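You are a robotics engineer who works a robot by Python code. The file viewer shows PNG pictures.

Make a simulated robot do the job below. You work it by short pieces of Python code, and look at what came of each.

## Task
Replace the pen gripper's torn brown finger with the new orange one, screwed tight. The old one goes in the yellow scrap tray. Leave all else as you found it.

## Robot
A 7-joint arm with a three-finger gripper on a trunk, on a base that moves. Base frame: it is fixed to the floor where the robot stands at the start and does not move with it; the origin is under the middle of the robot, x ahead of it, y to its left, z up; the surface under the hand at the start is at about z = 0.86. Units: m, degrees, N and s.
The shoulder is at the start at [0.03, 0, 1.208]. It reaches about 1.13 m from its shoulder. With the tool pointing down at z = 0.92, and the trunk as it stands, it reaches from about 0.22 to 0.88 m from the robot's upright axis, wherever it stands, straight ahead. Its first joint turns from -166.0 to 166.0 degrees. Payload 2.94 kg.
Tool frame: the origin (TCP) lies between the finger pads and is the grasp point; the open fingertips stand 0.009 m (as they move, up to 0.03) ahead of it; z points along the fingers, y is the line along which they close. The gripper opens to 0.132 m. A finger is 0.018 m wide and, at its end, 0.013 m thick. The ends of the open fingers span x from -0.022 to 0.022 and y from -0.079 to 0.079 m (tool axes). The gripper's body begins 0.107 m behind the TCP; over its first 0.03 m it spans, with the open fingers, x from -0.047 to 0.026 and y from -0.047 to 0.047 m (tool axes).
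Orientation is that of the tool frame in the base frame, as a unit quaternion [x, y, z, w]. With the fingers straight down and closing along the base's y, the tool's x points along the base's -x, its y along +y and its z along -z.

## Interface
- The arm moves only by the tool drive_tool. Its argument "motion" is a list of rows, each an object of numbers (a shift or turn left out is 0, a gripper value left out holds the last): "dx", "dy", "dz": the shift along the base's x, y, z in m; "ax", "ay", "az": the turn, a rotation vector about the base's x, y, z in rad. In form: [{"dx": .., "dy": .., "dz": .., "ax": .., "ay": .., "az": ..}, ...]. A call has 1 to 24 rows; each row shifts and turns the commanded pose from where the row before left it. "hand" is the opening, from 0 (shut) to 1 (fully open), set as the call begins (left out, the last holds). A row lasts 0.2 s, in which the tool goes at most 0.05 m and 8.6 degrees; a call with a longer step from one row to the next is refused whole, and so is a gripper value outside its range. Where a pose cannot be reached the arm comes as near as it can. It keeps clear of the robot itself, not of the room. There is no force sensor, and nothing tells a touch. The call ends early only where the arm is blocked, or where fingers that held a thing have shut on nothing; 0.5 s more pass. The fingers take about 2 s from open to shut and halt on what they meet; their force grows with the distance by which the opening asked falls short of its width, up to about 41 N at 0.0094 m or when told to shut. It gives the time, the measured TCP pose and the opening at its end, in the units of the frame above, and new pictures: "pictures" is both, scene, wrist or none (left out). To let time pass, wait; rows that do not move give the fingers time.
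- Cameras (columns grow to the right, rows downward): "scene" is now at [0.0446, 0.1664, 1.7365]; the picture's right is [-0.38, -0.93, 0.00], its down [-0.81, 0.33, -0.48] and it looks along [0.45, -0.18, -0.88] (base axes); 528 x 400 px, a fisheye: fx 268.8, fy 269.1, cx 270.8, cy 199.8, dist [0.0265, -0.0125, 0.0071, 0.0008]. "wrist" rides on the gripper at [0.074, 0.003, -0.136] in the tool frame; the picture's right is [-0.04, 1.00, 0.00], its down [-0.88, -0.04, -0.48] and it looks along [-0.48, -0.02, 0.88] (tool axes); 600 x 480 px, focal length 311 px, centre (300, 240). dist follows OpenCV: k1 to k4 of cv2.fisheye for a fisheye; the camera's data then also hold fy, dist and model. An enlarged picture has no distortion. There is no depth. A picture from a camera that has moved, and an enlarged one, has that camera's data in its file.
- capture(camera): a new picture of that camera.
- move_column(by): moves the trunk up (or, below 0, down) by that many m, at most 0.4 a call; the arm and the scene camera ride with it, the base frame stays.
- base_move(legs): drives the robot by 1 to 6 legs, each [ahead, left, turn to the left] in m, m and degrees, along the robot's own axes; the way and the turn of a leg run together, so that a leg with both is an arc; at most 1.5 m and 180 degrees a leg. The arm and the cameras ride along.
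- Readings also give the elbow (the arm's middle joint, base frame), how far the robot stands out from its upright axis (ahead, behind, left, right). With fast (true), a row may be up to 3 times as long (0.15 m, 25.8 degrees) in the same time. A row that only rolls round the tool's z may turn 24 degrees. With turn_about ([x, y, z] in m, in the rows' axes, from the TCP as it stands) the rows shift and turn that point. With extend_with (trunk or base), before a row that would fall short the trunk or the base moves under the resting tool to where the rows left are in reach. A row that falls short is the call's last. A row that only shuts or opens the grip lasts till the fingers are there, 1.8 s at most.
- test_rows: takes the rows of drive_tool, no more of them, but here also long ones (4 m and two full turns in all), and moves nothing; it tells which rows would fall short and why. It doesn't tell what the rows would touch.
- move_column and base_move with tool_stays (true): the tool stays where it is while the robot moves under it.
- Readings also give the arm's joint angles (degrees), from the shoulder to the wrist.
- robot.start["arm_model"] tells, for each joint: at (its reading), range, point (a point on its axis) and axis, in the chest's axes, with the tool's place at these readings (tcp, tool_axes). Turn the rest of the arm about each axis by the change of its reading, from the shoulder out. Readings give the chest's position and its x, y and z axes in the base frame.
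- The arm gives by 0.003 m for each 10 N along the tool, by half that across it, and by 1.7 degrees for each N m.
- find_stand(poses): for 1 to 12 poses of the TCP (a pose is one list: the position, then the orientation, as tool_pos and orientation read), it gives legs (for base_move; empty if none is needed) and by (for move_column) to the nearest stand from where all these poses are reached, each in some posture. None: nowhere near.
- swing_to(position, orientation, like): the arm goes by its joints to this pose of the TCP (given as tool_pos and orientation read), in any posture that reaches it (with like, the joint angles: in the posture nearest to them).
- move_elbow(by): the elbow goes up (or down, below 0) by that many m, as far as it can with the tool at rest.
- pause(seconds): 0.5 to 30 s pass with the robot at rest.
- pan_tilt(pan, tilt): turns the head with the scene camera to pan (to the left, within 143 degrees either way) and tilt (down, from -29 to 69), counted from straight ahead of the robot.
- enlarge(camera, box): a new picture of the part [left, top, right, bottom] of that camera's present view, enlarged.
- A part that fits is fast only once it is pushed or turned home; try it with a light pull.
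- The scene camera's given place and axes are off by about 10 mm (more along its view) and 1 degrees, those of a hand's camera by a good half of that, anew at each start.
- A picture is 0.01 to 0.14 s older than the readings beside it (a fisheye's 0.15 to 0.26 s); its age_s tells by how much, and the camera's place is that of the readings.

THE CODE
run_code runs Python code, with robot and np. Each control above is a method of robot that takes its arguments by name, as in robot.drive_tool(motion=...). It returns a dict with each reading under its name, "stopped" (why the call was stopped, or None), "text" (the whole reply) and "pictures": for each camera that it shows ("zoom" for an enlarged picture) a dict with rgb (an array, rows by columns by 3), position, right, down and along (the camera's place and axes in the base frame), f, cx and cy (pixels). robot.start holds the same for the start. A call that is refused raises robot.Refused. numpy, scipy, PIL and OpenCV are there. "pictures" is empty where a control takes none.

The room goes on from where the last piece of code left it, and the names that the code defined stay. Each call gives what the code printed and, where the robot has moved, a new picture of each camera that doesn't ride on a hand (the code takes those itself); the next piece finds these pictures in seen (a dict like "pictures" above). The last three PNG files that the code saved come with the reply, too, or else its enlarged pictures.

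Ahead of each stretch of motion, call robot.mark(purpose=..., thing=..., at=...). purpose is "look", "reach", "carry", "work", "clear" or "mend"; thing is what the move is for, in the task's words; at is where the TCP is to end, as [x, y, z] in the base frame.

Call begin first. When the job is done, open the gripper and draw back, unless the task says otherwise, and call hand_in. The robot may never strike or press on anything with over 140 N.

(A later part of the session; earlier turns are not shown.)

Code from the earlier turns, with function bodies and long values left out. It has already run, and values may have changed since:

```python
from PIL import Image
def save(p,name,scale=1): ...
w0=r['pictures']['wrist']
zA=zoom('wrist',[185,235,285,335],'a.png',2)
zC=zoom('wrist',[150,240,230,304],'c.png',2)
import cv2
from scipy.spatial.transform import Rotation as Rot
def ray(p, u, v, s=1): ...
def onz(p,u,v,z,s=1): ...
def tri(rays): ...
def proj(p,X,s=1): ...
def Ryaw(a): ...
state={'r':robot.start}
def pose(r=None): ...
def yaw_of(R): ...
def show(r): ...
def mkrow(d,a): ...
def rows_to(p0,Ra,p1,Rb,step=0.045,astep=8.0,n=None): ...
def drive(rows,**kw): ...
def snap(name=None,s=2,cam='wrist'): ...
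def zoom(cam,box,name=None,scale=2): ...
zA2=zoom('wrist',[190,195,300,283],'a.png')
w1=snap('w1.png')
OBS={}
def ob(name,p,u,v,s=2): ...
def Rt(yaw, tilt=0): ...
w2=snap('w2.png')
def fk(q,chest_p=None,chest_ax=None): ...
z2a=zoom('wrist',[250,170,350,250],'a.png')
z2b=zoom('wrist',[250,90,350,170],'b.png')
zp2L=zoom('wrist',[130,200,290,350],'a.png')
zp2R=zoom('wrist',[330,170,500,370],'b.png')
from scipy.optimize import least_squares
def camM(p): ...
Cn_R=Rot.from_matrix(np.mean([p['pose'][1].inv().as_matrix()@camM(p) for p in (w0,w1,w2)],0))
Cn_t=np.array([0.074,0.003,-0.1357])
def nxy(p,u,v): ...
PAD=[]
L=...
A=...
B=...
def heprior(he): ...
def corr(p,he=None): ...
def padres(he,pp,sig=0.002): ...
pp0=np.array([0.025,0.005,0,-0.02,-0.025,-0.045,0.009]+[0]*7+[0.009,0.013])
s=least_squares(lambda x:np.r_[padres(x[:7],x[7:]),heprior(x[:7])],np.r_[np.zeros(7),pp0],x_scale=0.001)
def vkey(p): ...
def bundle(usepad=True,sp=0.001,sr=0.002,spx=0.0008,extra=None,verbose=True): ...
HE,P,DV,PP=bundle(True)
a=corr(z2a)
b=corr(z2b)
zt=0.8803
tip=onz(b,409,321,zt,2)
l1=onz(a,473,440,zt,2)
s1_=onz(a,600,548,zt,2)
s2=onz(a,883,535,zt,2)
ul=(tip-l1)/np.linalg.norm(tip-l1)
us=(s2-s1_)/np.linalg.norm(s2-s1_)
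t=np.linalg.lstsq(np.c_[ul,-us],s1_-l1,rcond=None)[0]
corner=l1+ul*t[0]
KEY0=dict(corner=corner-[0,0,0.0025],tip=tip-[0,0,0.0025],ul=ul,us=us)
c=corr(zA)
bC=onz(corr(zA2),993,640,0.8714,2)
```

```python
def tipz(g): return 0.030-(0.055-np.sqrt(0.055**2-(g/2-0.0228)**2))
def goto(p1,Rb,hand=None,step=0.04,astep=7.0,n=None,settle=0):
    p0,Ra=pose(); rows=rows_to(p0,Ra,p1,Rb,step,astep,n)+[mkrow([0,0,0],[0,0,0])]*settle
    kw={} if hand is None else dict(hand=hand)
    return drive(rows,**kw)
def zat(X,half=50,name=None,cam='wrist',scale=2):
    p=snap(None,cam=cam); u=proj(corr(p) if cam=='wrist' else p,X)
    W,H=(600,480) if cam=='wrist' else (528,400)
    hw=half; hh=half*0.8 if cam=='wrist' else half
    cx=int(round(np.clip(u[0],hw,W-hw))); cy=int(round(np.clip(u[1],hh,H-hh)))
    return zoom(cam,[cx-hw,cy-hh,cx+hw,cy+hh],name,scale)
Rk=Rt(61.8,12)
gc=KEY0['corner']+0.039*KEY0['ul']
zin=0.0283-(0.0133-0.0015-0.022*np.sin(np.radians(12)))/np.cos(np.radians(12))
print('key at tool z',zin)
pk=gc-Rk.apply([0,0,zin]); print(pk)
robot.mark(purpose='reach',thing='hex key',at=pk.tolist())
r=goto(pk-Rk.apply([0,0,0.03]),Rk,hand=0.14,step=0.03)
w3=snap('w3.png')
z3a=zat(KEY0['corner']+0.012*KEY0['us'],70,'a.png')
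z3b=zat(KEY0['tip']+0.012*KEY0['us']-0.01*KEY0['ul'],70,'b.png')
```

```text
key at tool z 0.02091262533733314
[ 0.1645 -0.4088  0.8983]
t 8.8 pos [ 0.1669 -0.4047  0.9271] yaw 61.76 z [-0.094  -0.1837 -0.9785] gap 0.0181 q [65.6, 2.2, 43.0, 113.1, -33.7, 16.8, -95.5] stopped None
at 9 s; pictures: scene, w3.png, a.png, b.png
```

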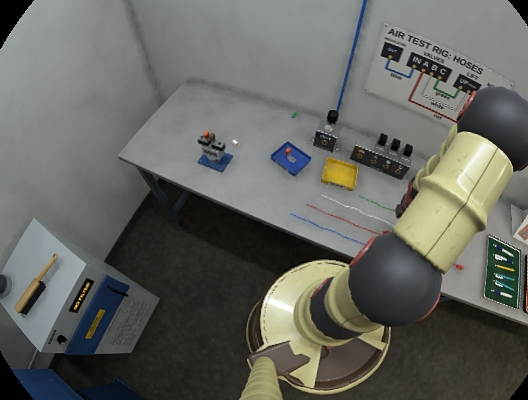

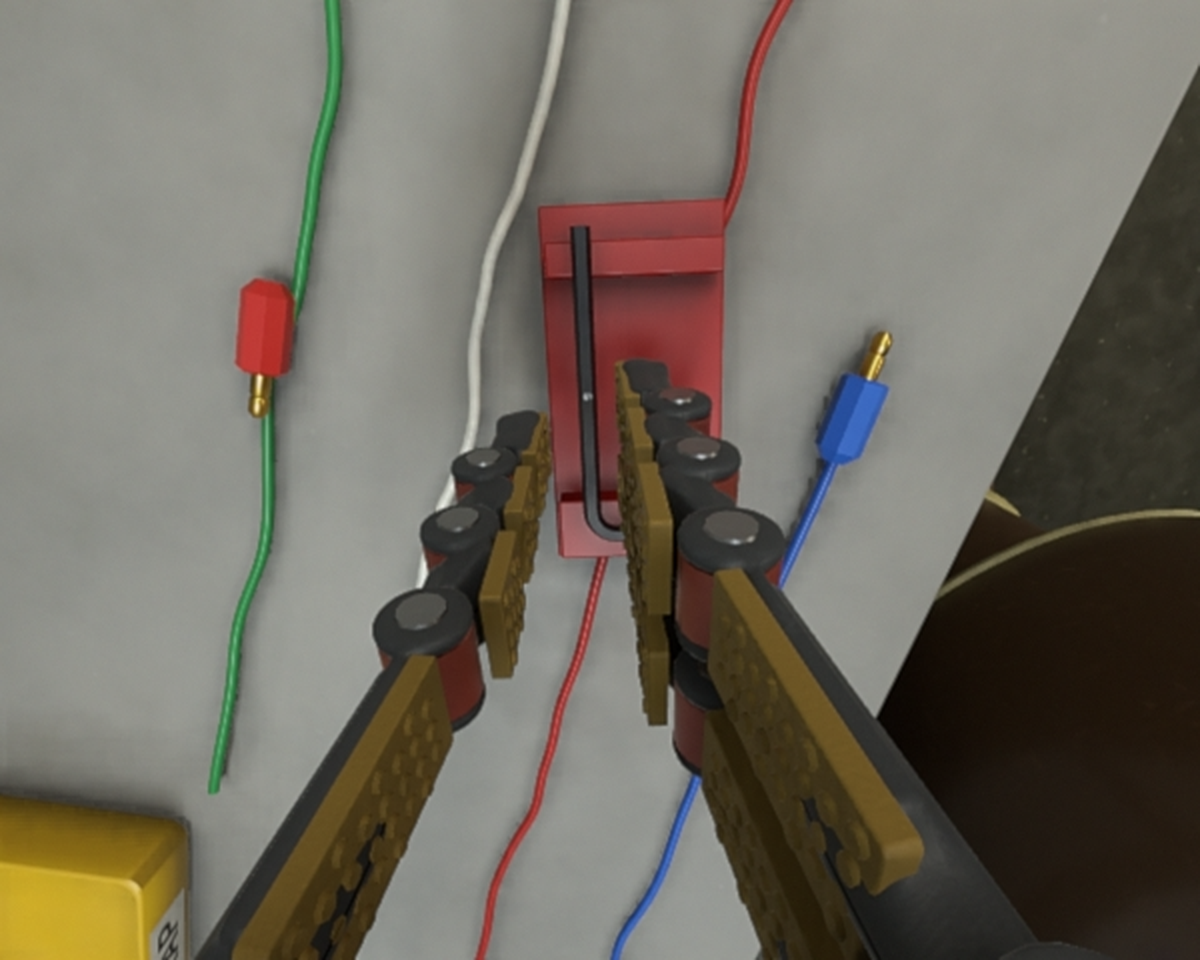

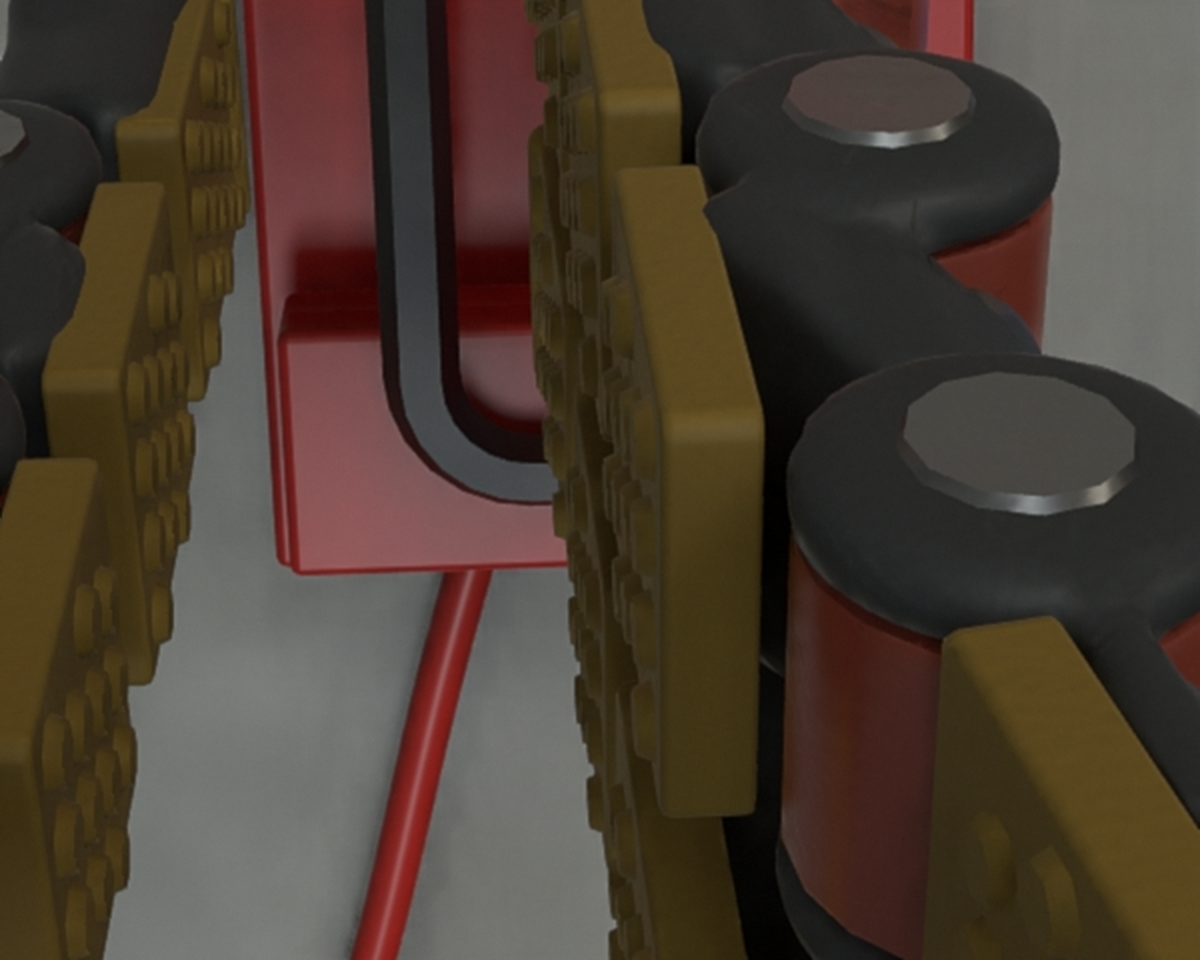

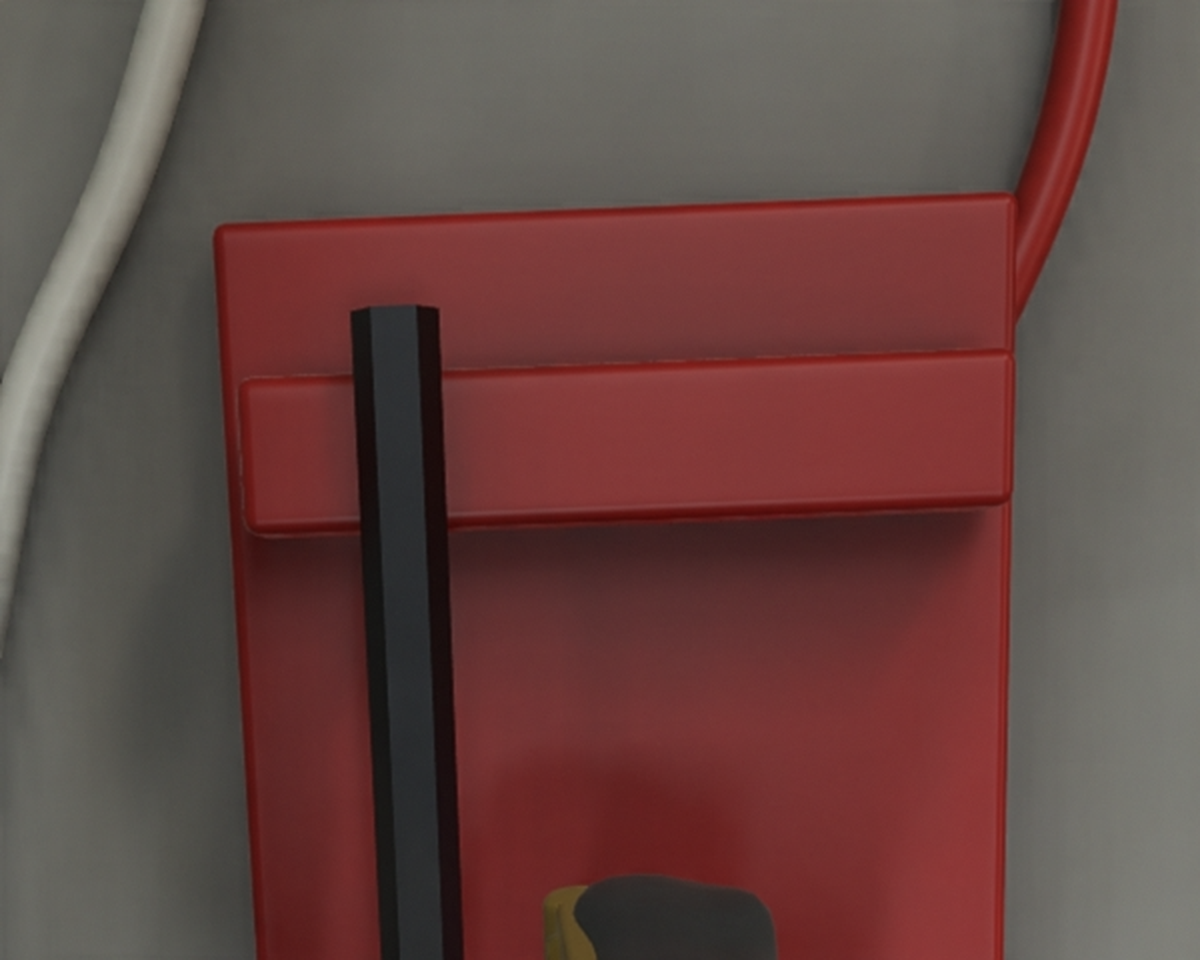

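```python
ob('r_b',z3a,296,571);ob('r_c',z3a,284,337)
ob('k_t',z2b,409,321);ob('k_t',z3b,394,305)
ob('rB1',z2b,290,516);ob('rB1',z3b,249,526)
ob('rB2',z2b,940,480);ob('rB2',z3b,1009,494)
ob('rb_c',z2b,257,266);ob('rb_c',z3b,217,227)
ob('rb_d',z2b,946,229);ob('rb_d',z3b,1014,194)
HE,P,DV,PP=bundle(True)
def intool(p,X):
    # X (world, by that picture's own camera data) -> tool frame
    Rw=Rot.from_matrix(camM(p)); Rtool=Rw*Cn_R.inv(); tp=p['position']-Rtool.apply(Cn_t)
    return Rtool.inv().apply(X-tp)
a=corr(z3a);b=corr(z3b); zt=P['k_t'][2]-DV[vkey(z3b)][2]
tip=onz(b,394,305,zt,2); l1=onz(a,418,340,zt,2)
print(tip,l1,intool(z3b,tip),intool(z3b,l1))
print(intool(z3b,pose()[0]))
```

```text
HE mm [-2.361   2.5417  9.9835] deg [ 0.1016  0.6901 -0.1741] f 0.0005157761251551178 sd [0.8817 0.3403 1.385  3.627  2.2072 1.3547 2.8266] cost 22.482093589191912 95
 view [ 0.1443 -0.443   1.0746] [-0.1241  0.6436 -0.0771] [ 0.0294 -0.0013 -0.0206]
 view [ 0.1498 -0.4163  1.194 ] [ 0.1414 -0.609  -0.0951] [-0.0451 -0.0093 -0.0222]
 view [ 0.4141 -0.136   1.3132] [-0.3491  0.0369  0.0911] [-0.0194  0.0556  0.0705]
 view [0.4853 0.1907 1.3142] [ 0.3318 -0.0715  0.0811] [-0.0011 -0.0359  0.001 ]
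  boltA [0.6719 0.0883 0.871 ] 0.2
  boltB [0.7198 0.0372 0.8712] 0.1
  nf_c1 [ 0.592  -0.1872  0.8706] 0.2
  nf_c2 [ 0.6002 -0.2045  0.8708] 0.2
  nf_hole [ 0.6068 -0.191   0.8709] 0.1
  nf_t1 [ 0.6226 -0.1726  0.9096] 0.1
  nf_t2 [ 0.631  -0.1906  0.9104] 0.2
  nf_t3 [ 0.64   -0.1866  0.9097] 0.0
  nf_u1 [ 0.6229 -0.1726  0.8715] 0.1
  nf_u2 [ 0.6297 -0.1696  0.8706] 0.4
  nf_s1 [ 0.6229 -0.1727  0.8891] 0.1
  r_a [ 0.1496 -0.3518  0.8743] 0.1
  r_b [ 0.1946 -0.376   0.8746] 0.4
  r_c [ 0.1856 -0.3927  0.8743] 0.5
  rb_a [ 0.1496 -0.3473  0.8633] 0.2
  rb_b [ 0.1982 -0.3734  0.8639] 0.0
  k_s [ 0.1528 -0.362   0.8797] 0.1
  wh [ 0.4188 -0.2246  0.8678] 0.4
  rh [ 0.4068 -0.1536  0.8668] 0.2
  k_t [ 0.1377 -0.4598  0.8831] 0.2
  rB1 [ 0.1531 -0.4537  0.8747] 0.5
  rB2 [ 0.1079 -0.4295  0.8745] 0.2
  rb_c [ 0.1453 -0.472   0.8657] 0.2
  rb_d [ 0.0966 -0.4462  0.8637] 0.0
[ 0.1379 -0.4605  0.8831] [ 0.1755 -0.3905  0.8831] [0.0523 0.0012 0.0554] [-0.0255  0.0011  0.0389]
[-0.0001  0.0018 -0.0007]
at 9 s; pictures: none, as the robot has not moved
```

```python
zt=0.8798
tip=onz(b,394,305,zt,2); l1=onz(a,418,340,zt,2); ul=(tip-l1)/np.linalg.norm(tip-l1)
g=intool(z3b,tip-ul*0.053-[0,0,0.0025]); print(g)
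def camtool(p):
    Rw=Rot.from_matrix(camM(p)); Rtool=Rw*Cn_R.inv(); return p['position']-Rtool.apply(Cn_t),Rtool
def rel(d,a=(0,0,0),n=1,**kw):
    d=np.array(d,float);a=np.array(a,float)
    return drive([mkrow(d/n,a/n)]*n,**kw)
Z=mkrow([0,0,0],[0,0,0])
d=camtool(z3b)[1].apply(g-[0,0,zin]); print(d)
r=rel(d,n=3)
z4b=zat(KEY0['tip']+0.012*KEY0['us']-0.02*KEY0['ul'],90,'a.png')
z4a=zat(gc,70,'b.png')
print(camtool(z4a)[0]-camtool(z3b)[0],pose()[0]-camtool(z4a)[0])
```

```text
[-0.0005  0.001   0.0502]
[-0.0035 -0.0045 -0.0287]
t 9.7 pos [ 0.1619 -0.4089  0.898 ] yaw 61.76 z [-0.0923 -0.1827 -0.9788] gap 0.0181 q [66.5, 3.6, 47.7, 109.5, -38.6, 14.6, -91.1] stopped None
[-0.0058 -0.0038 -0.0287] [-0.0007  0.0007  0.0002]
at 10 s; pictures: scene, a.png, b.png
```

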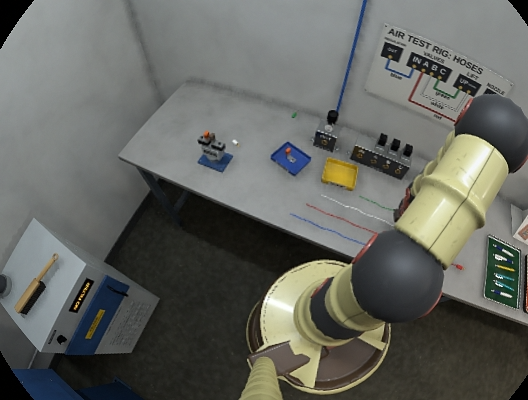

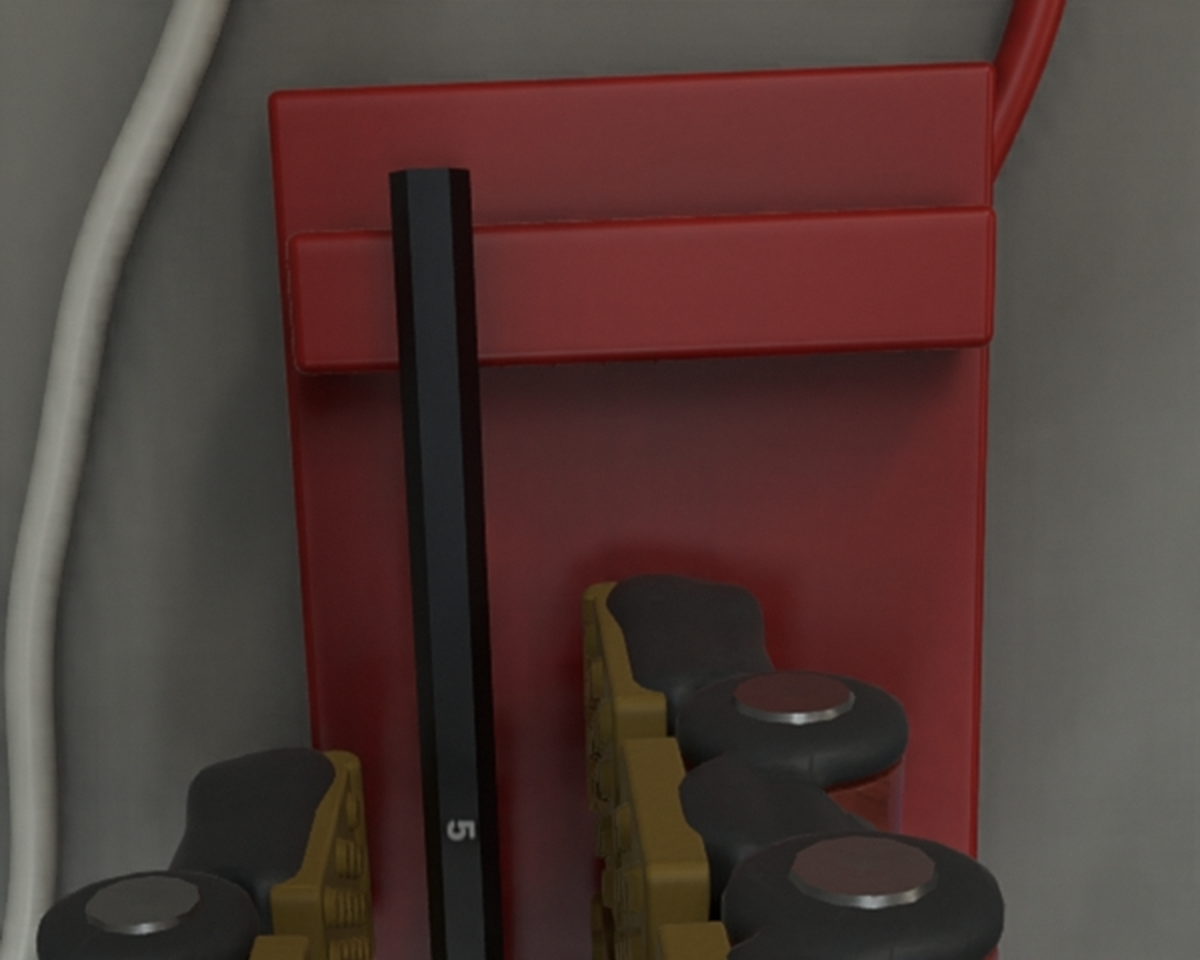

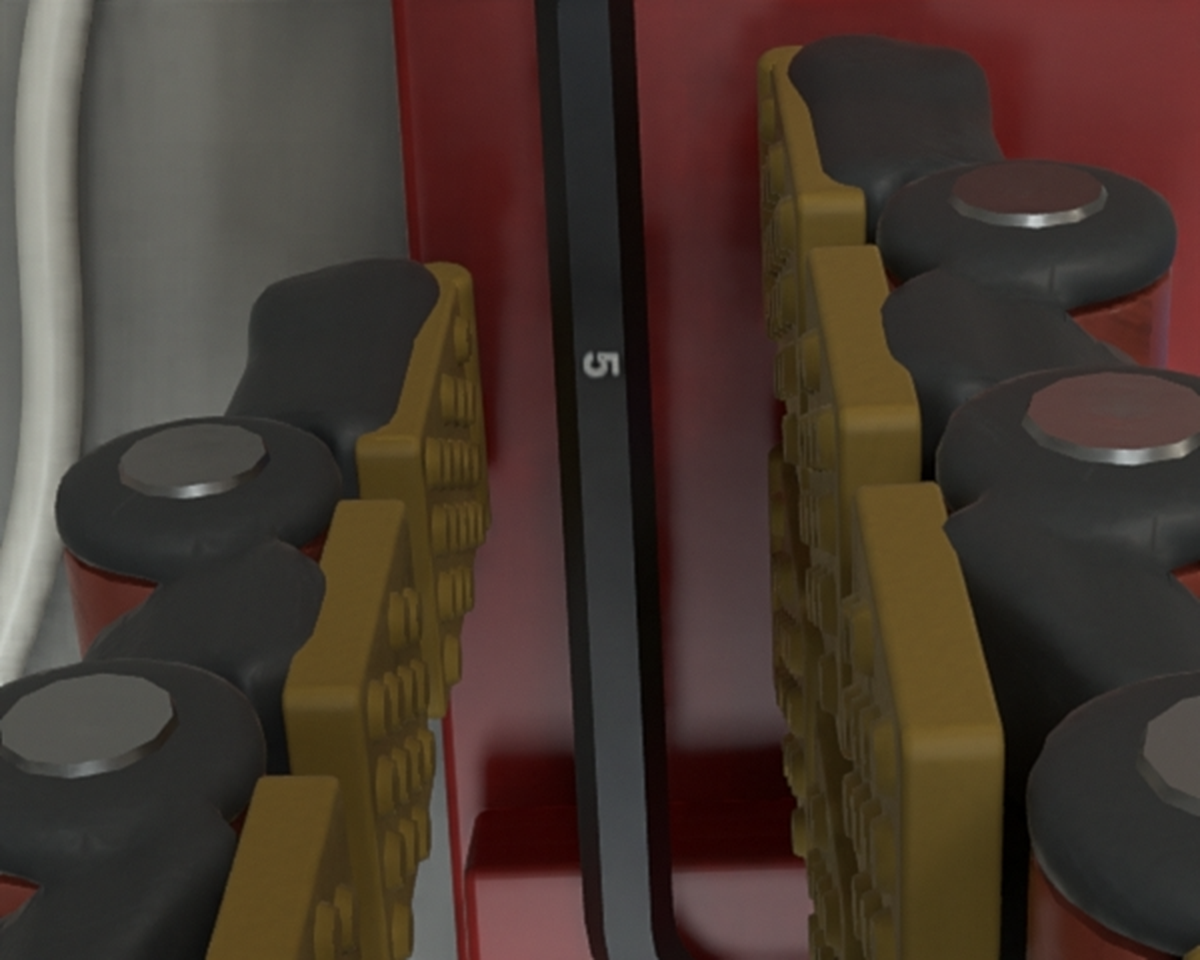

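```python
ob('k_t',z4b,429,169);ob('rB1',z4b,299,367);ob('rB2',z4b,989,338);ob('rb_c',z4b,271,95);ob('rb_d',z4b,993,64);ob('r_c',z4a,470,870)
HE,P,DV,PP=bundle(True,verbose=False)
print({k:v[:3]*1e3 for k,v in DV.items()})
for k in ['k_t','rB1','rB2','rb_c','r_c']: print(k,P[k],intool(z4b,P[k]-DV[vkey(z4b)][:3]))
KEYPOSE=(camtool(z4b)[0]+DV[vkey(z4b)][:3],camtool(z4b)[1]); KEYQ=state['r']['joint angles']
r=drive([Z],hand=0.0)
z5b=zat(KEY0['tip']+0.012*KEY0['us']-0.02*KEY0['ul'],90,'a.png')
z5a=zat(gc-0.01*KEY0['ul'],90,'b.png')
```

```text
HE mm [-2.5289  2.5065  9.9774] deg [ 0.1579  0.7    -0.1779] f 0.0003481447478959526 sd [0.862  0.3364 1.3737 3.5164 2.1818 1.3464 2.78  ] cost 24.247697719363853 107
{(np.float64(0.1382), np.float64(-0.4467), np.float64(1.0459)): array([ 0.7764,  0.3681, -0.0419]), (np.float64(0.1443), np.float64(-0.443), np.float64(1.0746)): array([-0.5872,  0.396 , -0.135 ]), (np.float64(0.1498), np.float64(-0.4163), np.float64(1.194)): array([-0.1679, -0.7017, -0.0424]), (np.float64(0.4141), np.float64(-0.136), np.float64(1.3132)): array([-0.3665,  0.0121,  0.1219]), (np.float64(0.4853), np.float64(0.1907), np.float64(1.3142)): array([ 0.3451, -0.0745,  0.0974])}
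k_t [ 0.1371 -0.4602  0.8815] [ 0.0528 -0.001   0.0278]
rB1 [ 0.1526 -0.454   0.8746] [ 0.0388 -0.0116  0.032 ]
rB2 [ 0.1072 -0.4298  0.8739] [0.0389 0.0398 0.0324]
rb_c [ 0.1447 -0.4723  0.8657] [ 0.0564 -0.0133  0.0449]
r_c [ 0.1851 -0.3929  0.8739] [-0.0291 -0.0113  0.0183]
t 11.3 pos [ 0.1619 -0.4091  0.8982] yaw 61.78 z [-0.095  -0.182  -0.9787] gap 0.0056 q [66.5, 3.7, 47.5, 109.5, -38.4, 14.8, -91.3] stopped None
at 11 s; pictures: scene, a.png, b.png
```

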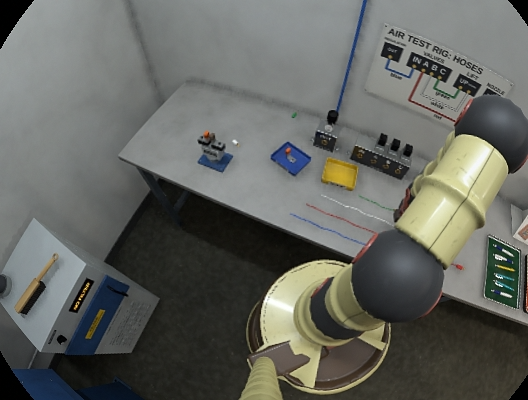

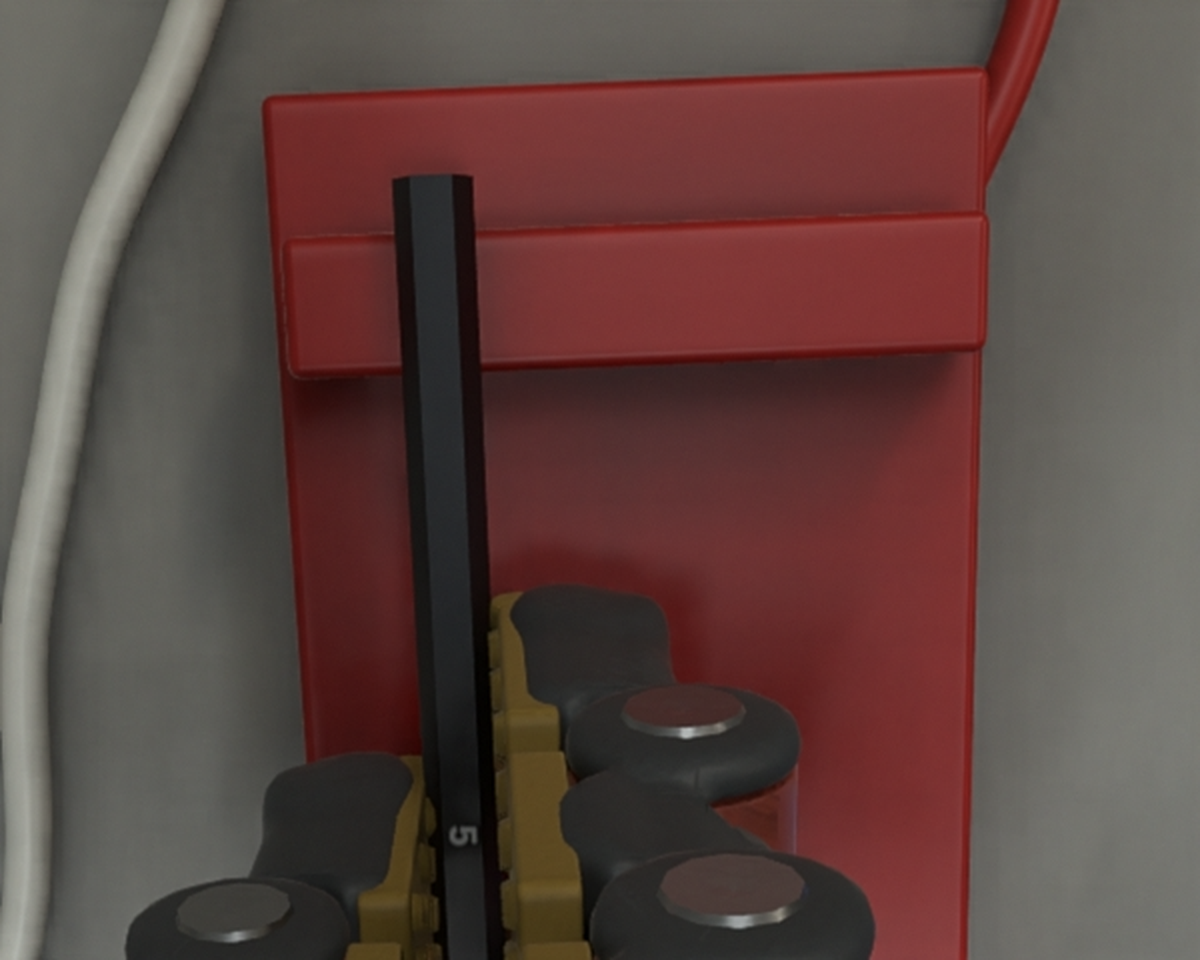

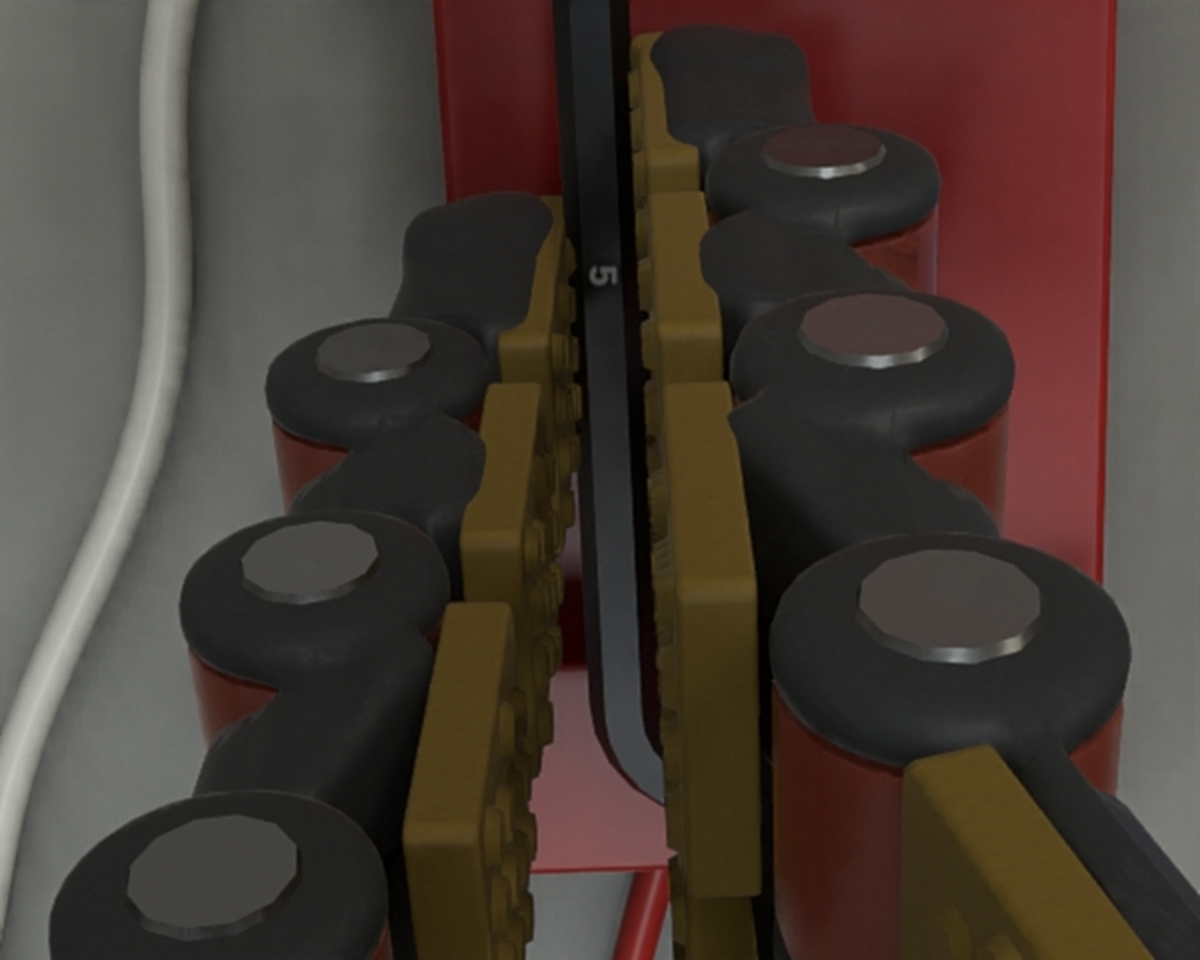

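```python
from PIL import ImageDraw
def crop(p,u,v,h,name,out=900,gamma=0.6,pts=None,lines=None,s=2):
    # u,v,h in s-scaled px; shows ticks in s-scaled px
    k=out/(2*h)*s
    M=np.array([[k,0,-(u-h)/s*k+0.5*k-0.5],[0,k,-(v-h)/s*k+0.5*k-0.5]])
    im=cv2.warpAffine(p['rgb'],M,(out,out),flags=cv2.INTER_CUBIC)
    im=(np.clip(im/ max(1,np.percentile(im,99.5)),0,1)**gamma*255).astype(np.uint8)
    im=Image.fromarray(im); d=ImageDraw.Draw(im)
    T=lambda a,b:((a-(u-h))*out/(2*h),(b-(v-h))*out/(2*h))
    st=10 if h<=60 else 20 if h<=130 else 50
    for a in range(int((u-h)//st+1)*st,int(u+h),st):
        x=T(a,0)[0]; d.line([x,0,x,8],fill='yellow'); d.text((x-8,10),str(a),fill='yellow')
    for b in range(int((v-h)//st+1)*st,int(v+h),st):
        y=T(0,b)[1]; d.line([0,y,8,y],fill='yellow'); d.text((10,y-5),str(b),fill='yellow')
    for q in (pts if pts is not None else []):
        x,y=T(*q); d.line([x-5,y,x+5,y],fill='red'); d.line([x,y-5,x,y+5],fill='red')
    for ln,col in (lines or []):
        d.line([T(*q) for q in ln],fill=col)
    im.save(name); return im
def ortho(p,C,half,name=None,yaw=0,out=800,gamma=0.6,draw=None):
    # top view of plane z=C[2]; picture right = direction yaw, picture up = yaw+90
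    ex=np.array([np.cos(np.radians(yaw)),np.sin(np.radians(yaw)),0]); ey=np.cross([0,0,1],ex)
    g=((np.arange(out)+0.5)/out*2-1)*half; A,B=np.meshgrid(g,-g)
    X=np.array(C)+A[...,None]*ex+B[...,None]*ey-p['position']
    z=X@p['along']; U=p['cx']+p['f']*(X@p['right'])/z-0.5; V=p['cy']+p['f']*(X@p['down'])/z-0.5
    im=cv2.remap(p['rgb'],U.astype(np.float32),V.astype(np.float32),cv2.INTER_CUBIC)
    im=Image.fromarray((np.clip(im/max(1,np.percentile(im,99.5)),0,1)**gamma*255).astype(np.uint8)); d=ImageDraw.Draw(im)
    st=1 if half<=0.012 else 5
    for m in range(-int(half*1000//st)*st,int(half*1000)+1,st):
        x=(m/1000/half+1)/2*out; d.line([x,0,x,8],fill='yellow'); d.text((x-4,10),str(m),fill='yellow')
        d.line([0,out-x,8,out-x],fill='yellow'); d.text((10,out-x-5),str(m),fill='yellow')
    d.line([out/2-6,out/2,out/2+6,out/2],fill='red'); d.line([out/2,out/2-6,out/2,out/2+6],fill='red')
    for ln,col in (draw or []): d.line([((a/half+1)/2*out,(1-b/half)/2*out) for a,b in ln],fill=col)
    if name: im.save(name)
    return im
c=corr(zC); S0=onz(c,823,499,0.980,2); print(S0)
ortho(c,S0,0.008,'a.png')
S1=onz(corr(zA),781,701,0.980,2); print(S1)
ortho(corr(zA),S1,0.008,'b.png')
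crop(zC,830,480,90,'c.png')
```

```text
[0.7038 0.0693 0.98  ]
[0.7619 0.1246 0.98  ]
at 11 s; pictures: a.png, b.png, c.png
```

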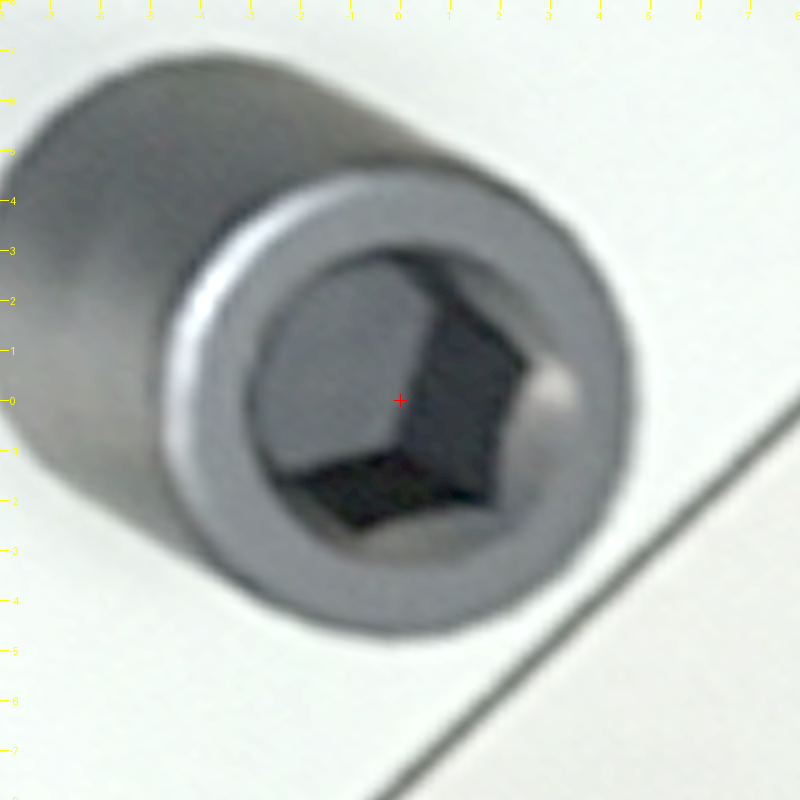

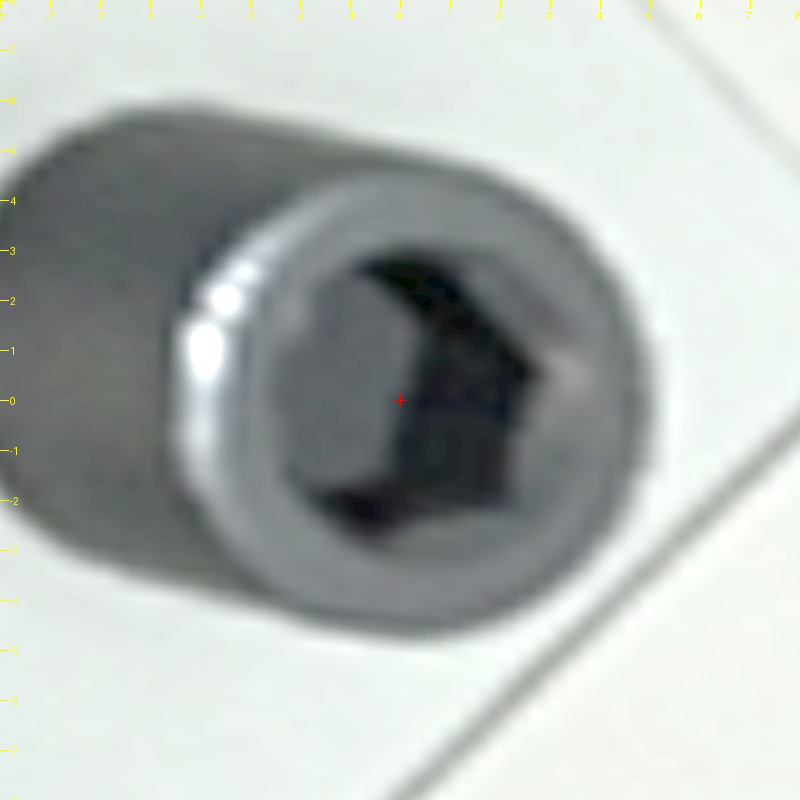

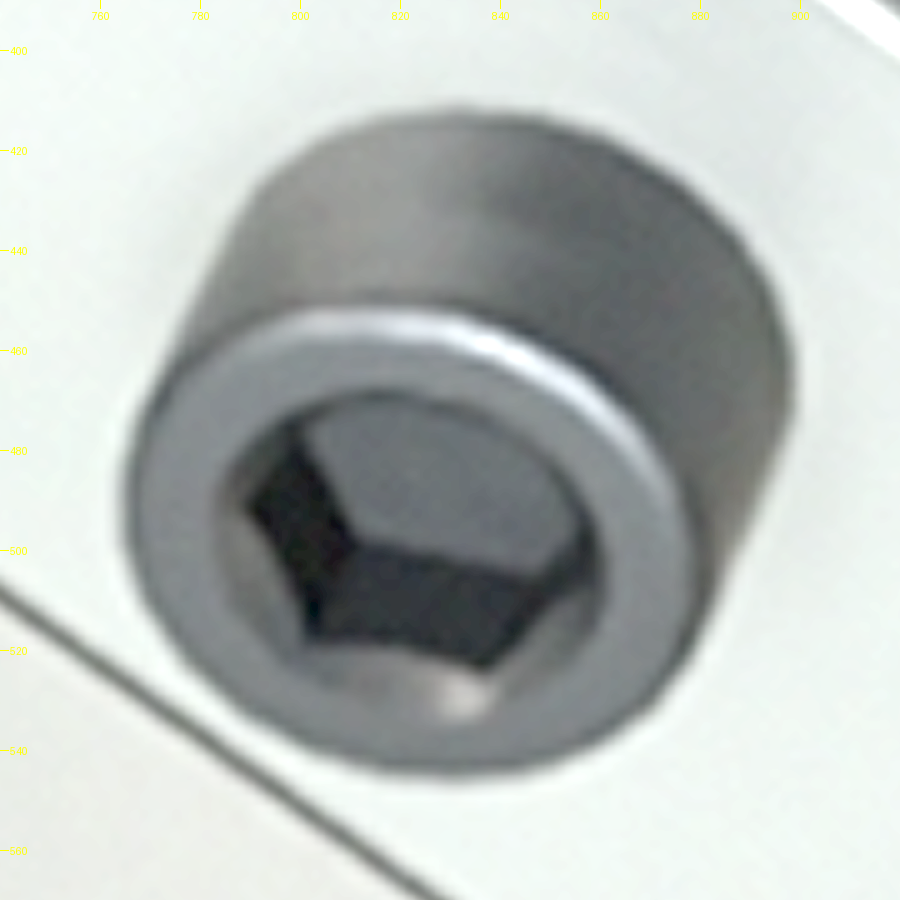

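```python
from scipy.spatial.transform import Slerp
from scipy.interpolate import CubicSpline, PchipInterpolator
def path_rows(wps,step=0.042,astep=7.5,p0R=None):
    p,R=p0R or pose(); rows=[]
    for w in wps:
        rows+=rows_to(p,R,w[0],w[1],step,astep,w[2] if len(w)>2 else None); p,R=np.array(w[0]),w[1]
    return rows
TIP1=np.array([0.052,-0.0005,0.032])
Rins=Rt(43.5,-78.15); print(Rins.apply([np.cos(np.radians(11.85)),0,np.sin(np.radians(11.85))]))
e1=np.array([np.cos(np.radians(43.5)),np.sin(np.radians(43.5)),0]); e2=np.array([-e1[1],e1[0],0]); ez=np.array([0,0,1.])
pins=S0-Rins.apply(TIP1); print(pins)
ppre=pins+0.06*ez-0.01*e1
p0,Ra=pose()
wps=[(p0+0.02*ez,Ra,1),(p0+0.06*ez+[0.01,0.01,0],Ra,1),(p0+0.095*ez+[0.03,0.025,0],Ra,1),(ppre,Rins)]
rows=path_rows(wps,step=0.04)
print(len(rows),robot.test_rows(motion=rows)['text'])
```

```text
[ 0.  0. -1.]
[0.6884 0.0555 1.0375]
20 every row is in reach
at 11 s; pictures: scene
```

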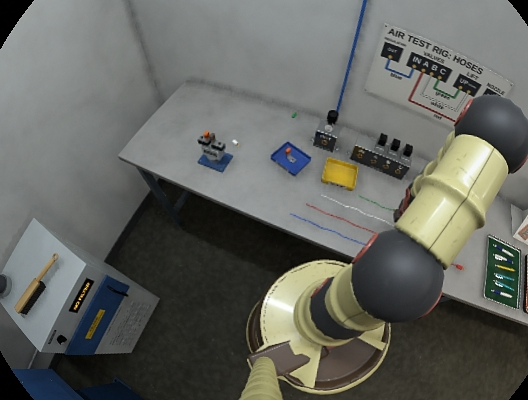

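```python
robot.mark(purpose='carry',thing='hex key to the screw of the brown finger',at=pins.tolist())
r=drive(rows)
w6=snap('w.png')
z6a=zat(S0,90,'a.png')
z6s=zat(S0+[0.01,0.03,0.06],45,'b.png',cam='scene')
```

```text
t 16.4 pos [0.6852 0.0471 1.0936] yaw 41.49 z [ 0.7081  0.6759 -0.2044] gap 0.0056 q [16.1, 11.9, 47.6, 94.5, 112.8, 66.5, -155.3] stopped None
at 16 s; pictures: scene, w.png, a.png, b.png
```

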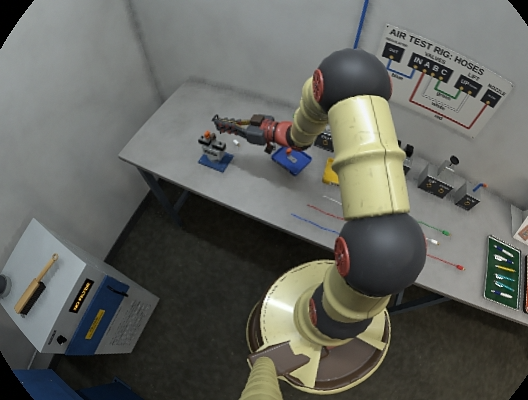

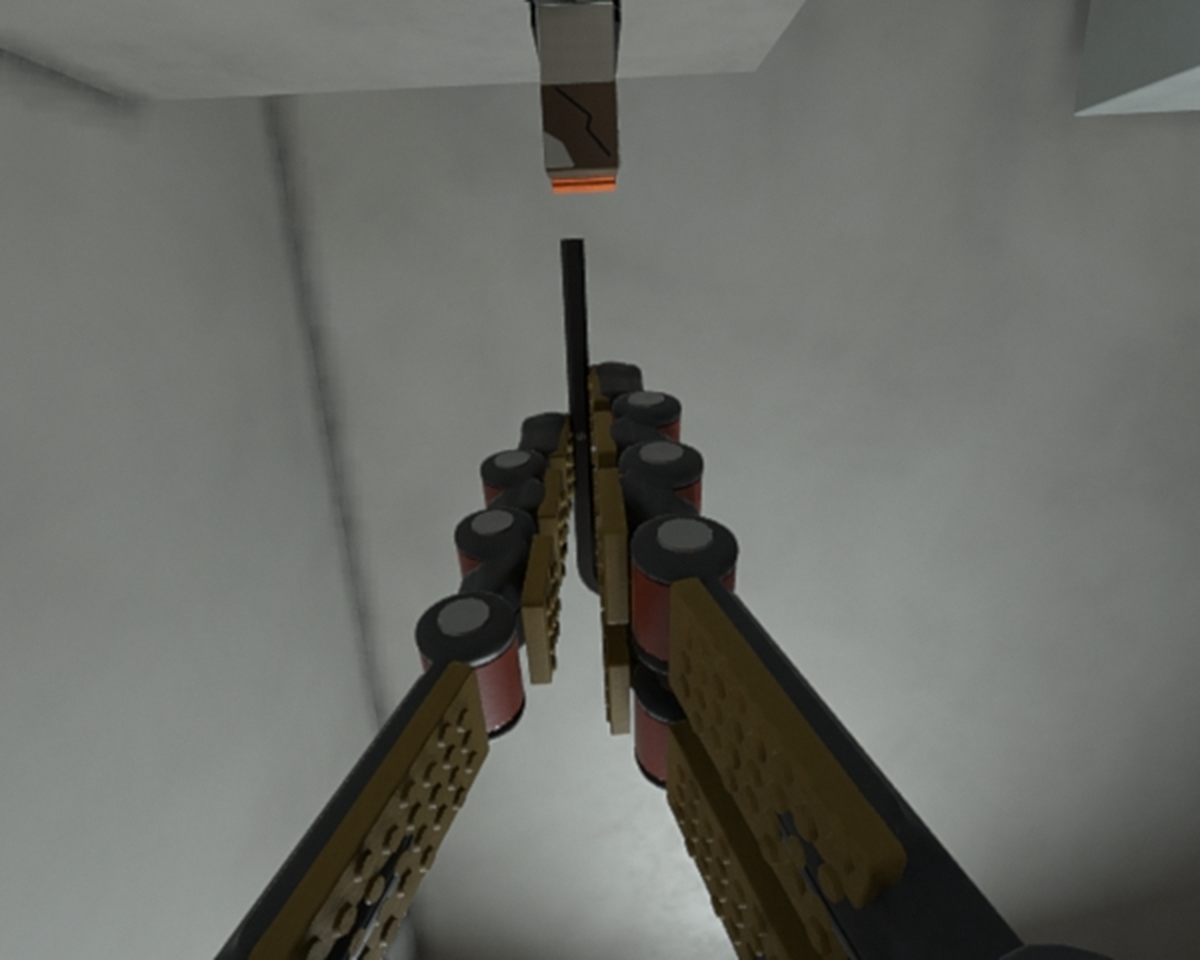

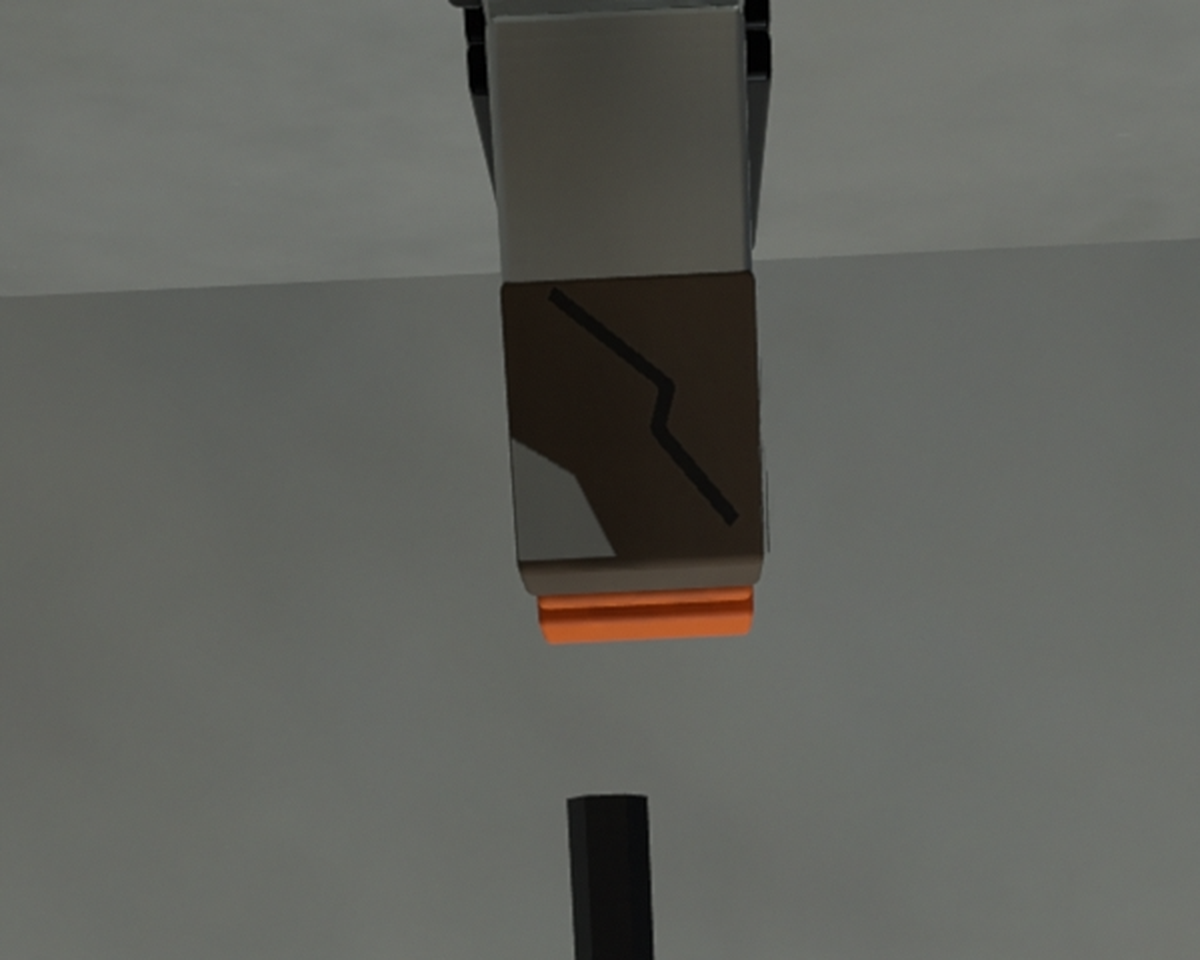

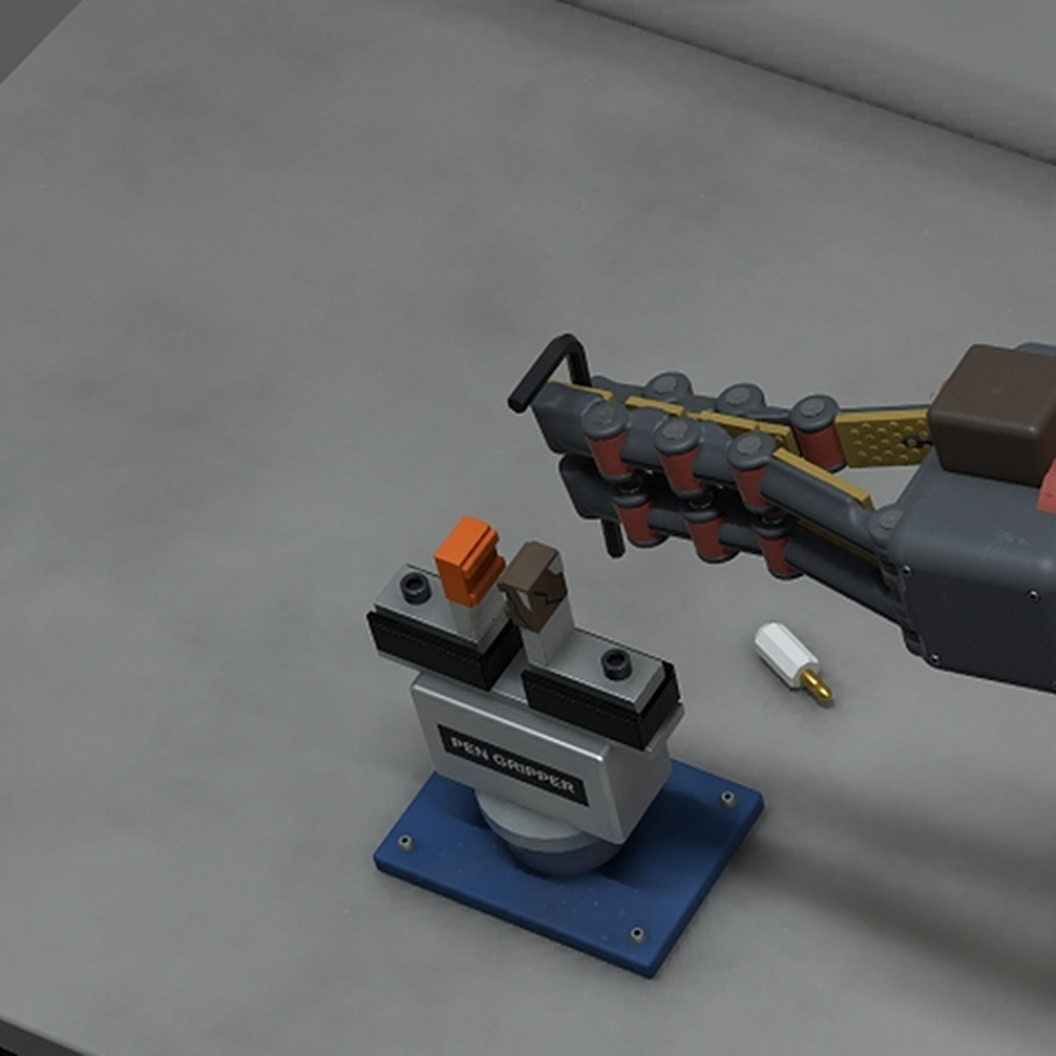

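```python
ob('bf_t1',zA,440,578);ob('bf_t1',z6a,763,556)
ob('bf_t2',zA,339,671);ob('bf_t2',z6a,519,563)
ob('bf_s1',zA,473,481);ob('bf_s1',z6a,752,272)
ob('bf_u1',zA,500,401);ob('bf_u1',z6a,741,8)
ob('bf_u2',zA,413,481);ob('bf_u2',z6a,490,19)
HE,P,DV,PP=bundle(True,verbose=False)
for k,v in DV.items(): print(np.array(k),v[:3]*1e3,np.degrees(v[3:]))
for k in P:
    if k.startswith('bf'): print(k,P[k])
def corrv(p):
    q=corr(p); dv=DV.get(vkey(p))
    if dv is not None:
        q['position']=q['position']+dv[:3]; Rr=Rot.from_rotvec(dv[3:])
        for k in ('right','down','along'): q[k]=Rr.apply(q[k])
    return q
zpl=(P['bf_u1'][2]+P['bf_u2'][2])/2
S0=onz(corrv(zC),823,499,zpl+0.006,2); S1=onz(corrv(zA),781,703,zpl+0.006,2); print(S0,S1,((P['bf_u1']+P['bf_u2'])/2-S0)@np.c_[e1,e2])
def rayt(p,u,v,s=2):
    # ray in the tool frame
    n=nxy(p,u/s,v/s)/(1+HE[6]); Rc=Cn_R*Rot.from_rotvec(HE[3:6]); d=Rc.apply([n[0],n[1],1]); return Cn_t+HE[:3],d/np.linalg.norm(d)
def truetool(p):
    tp,Rr=camtool(p); dv=DV.get(vkey(p),np.zeros(6)); Rr2=Rot.from_rotvec(dv[3:])*Rr
    return p['position']+dv[:3]-Rr2.apply(Cn_t),Rr2
for p,uv in ((z4b,(429,169)),(z5b,(432,175)),(z6a,(607,795))):
    o,d=rayt(p,*uv); print(o+d*(0.0296-o[2])/d[2])
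tp,Rr=truetool(z6a); tipw=tp+Rr.apply(TIP1); print(tipw,(tipw-S0)@np.c_[e1,e2,ez],Rr.apply([np.cos(np.radians(11.85)),0,np.sin(np.radians(11.85))]))
r=rel(S0+0.012*ez-tipw,n=3)
z7a=zat(S0+0.008*ez,60,'a.png')
z7s=zat(S0+0.015*ez,25,'b.png',cam='scene')
```

```text
HE mm [-2.3577  2.5949 10.0033] deg [ 0.1075  0.6703 -0.1681] f -0.00014894706647050761 sd [0.7417 0.3185 1.2034 3.2564 2.104  1.2972 2.7308] cost 28.209186221729862 112
[ 0.1382 -0.4467  1.0459] [ 0.7987  0.3909 -0.0171] [ 0.0189 -0.0275  0.0102]
[ 0.1443 -0.443   1.0746] [-0.584   0.4064 -0.1181] [ 0.0175  0.0159 -0.0224]
[ 0.1498 -0.4163  1.194 ] [-0.232  -0.7311 -0.0626] [-0.0573  0.0183 -0.0303]
[ 0.4141 -0.136   1.3132] [-0.3024  0.0025  0.1674] [-0.0225  0.0498  0.0695]
[0.4853 0.1907 1.3142] [ 0.2339 -0.4161  0.3194] [-0.03   -0.0381 -0.0146]
[ 0.575  -0.0518  1.0492] [ 0.0859  0.3474 -0.289 ] [-0.0046  0.0041  0.0056]
bf_t1 [0.7122 0.0919 1.0158]
bf_t2 [0.726  0.0772 1.0155]
bf_s1 [0.7123 0.0917 0.9954]
bf_u1 [0.7124 0.0915 0.9776]
bf_u2 [0.7256 0.0775 0.9775]
[0.7024 0.0696 0.9836] [0.7605 0.1243 0.9836] [ 0.0223 -0.0006]
[ 0.0527 -0.001   0.0296]
[ 0.0523 -0.0003  0.0296]
[ 0.0522 -0.0002  0.0296]
[0.6998 0.0621 1.036 ] [-0.007  -0.0036  0.0525] [-0.0048  0.0055 -1.    ]
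t 18.2 pos [0.6866 0.0571 1.0576] yaw 41.75 z [ 0.7108  0.6728 -0.2051] gap 0.0056 q [15.0, 15.3, 49.9, 92.1, 115.3, 67.4, -158.9] stopped None
at 18 s; pictures: scene, a.png, b.png
```

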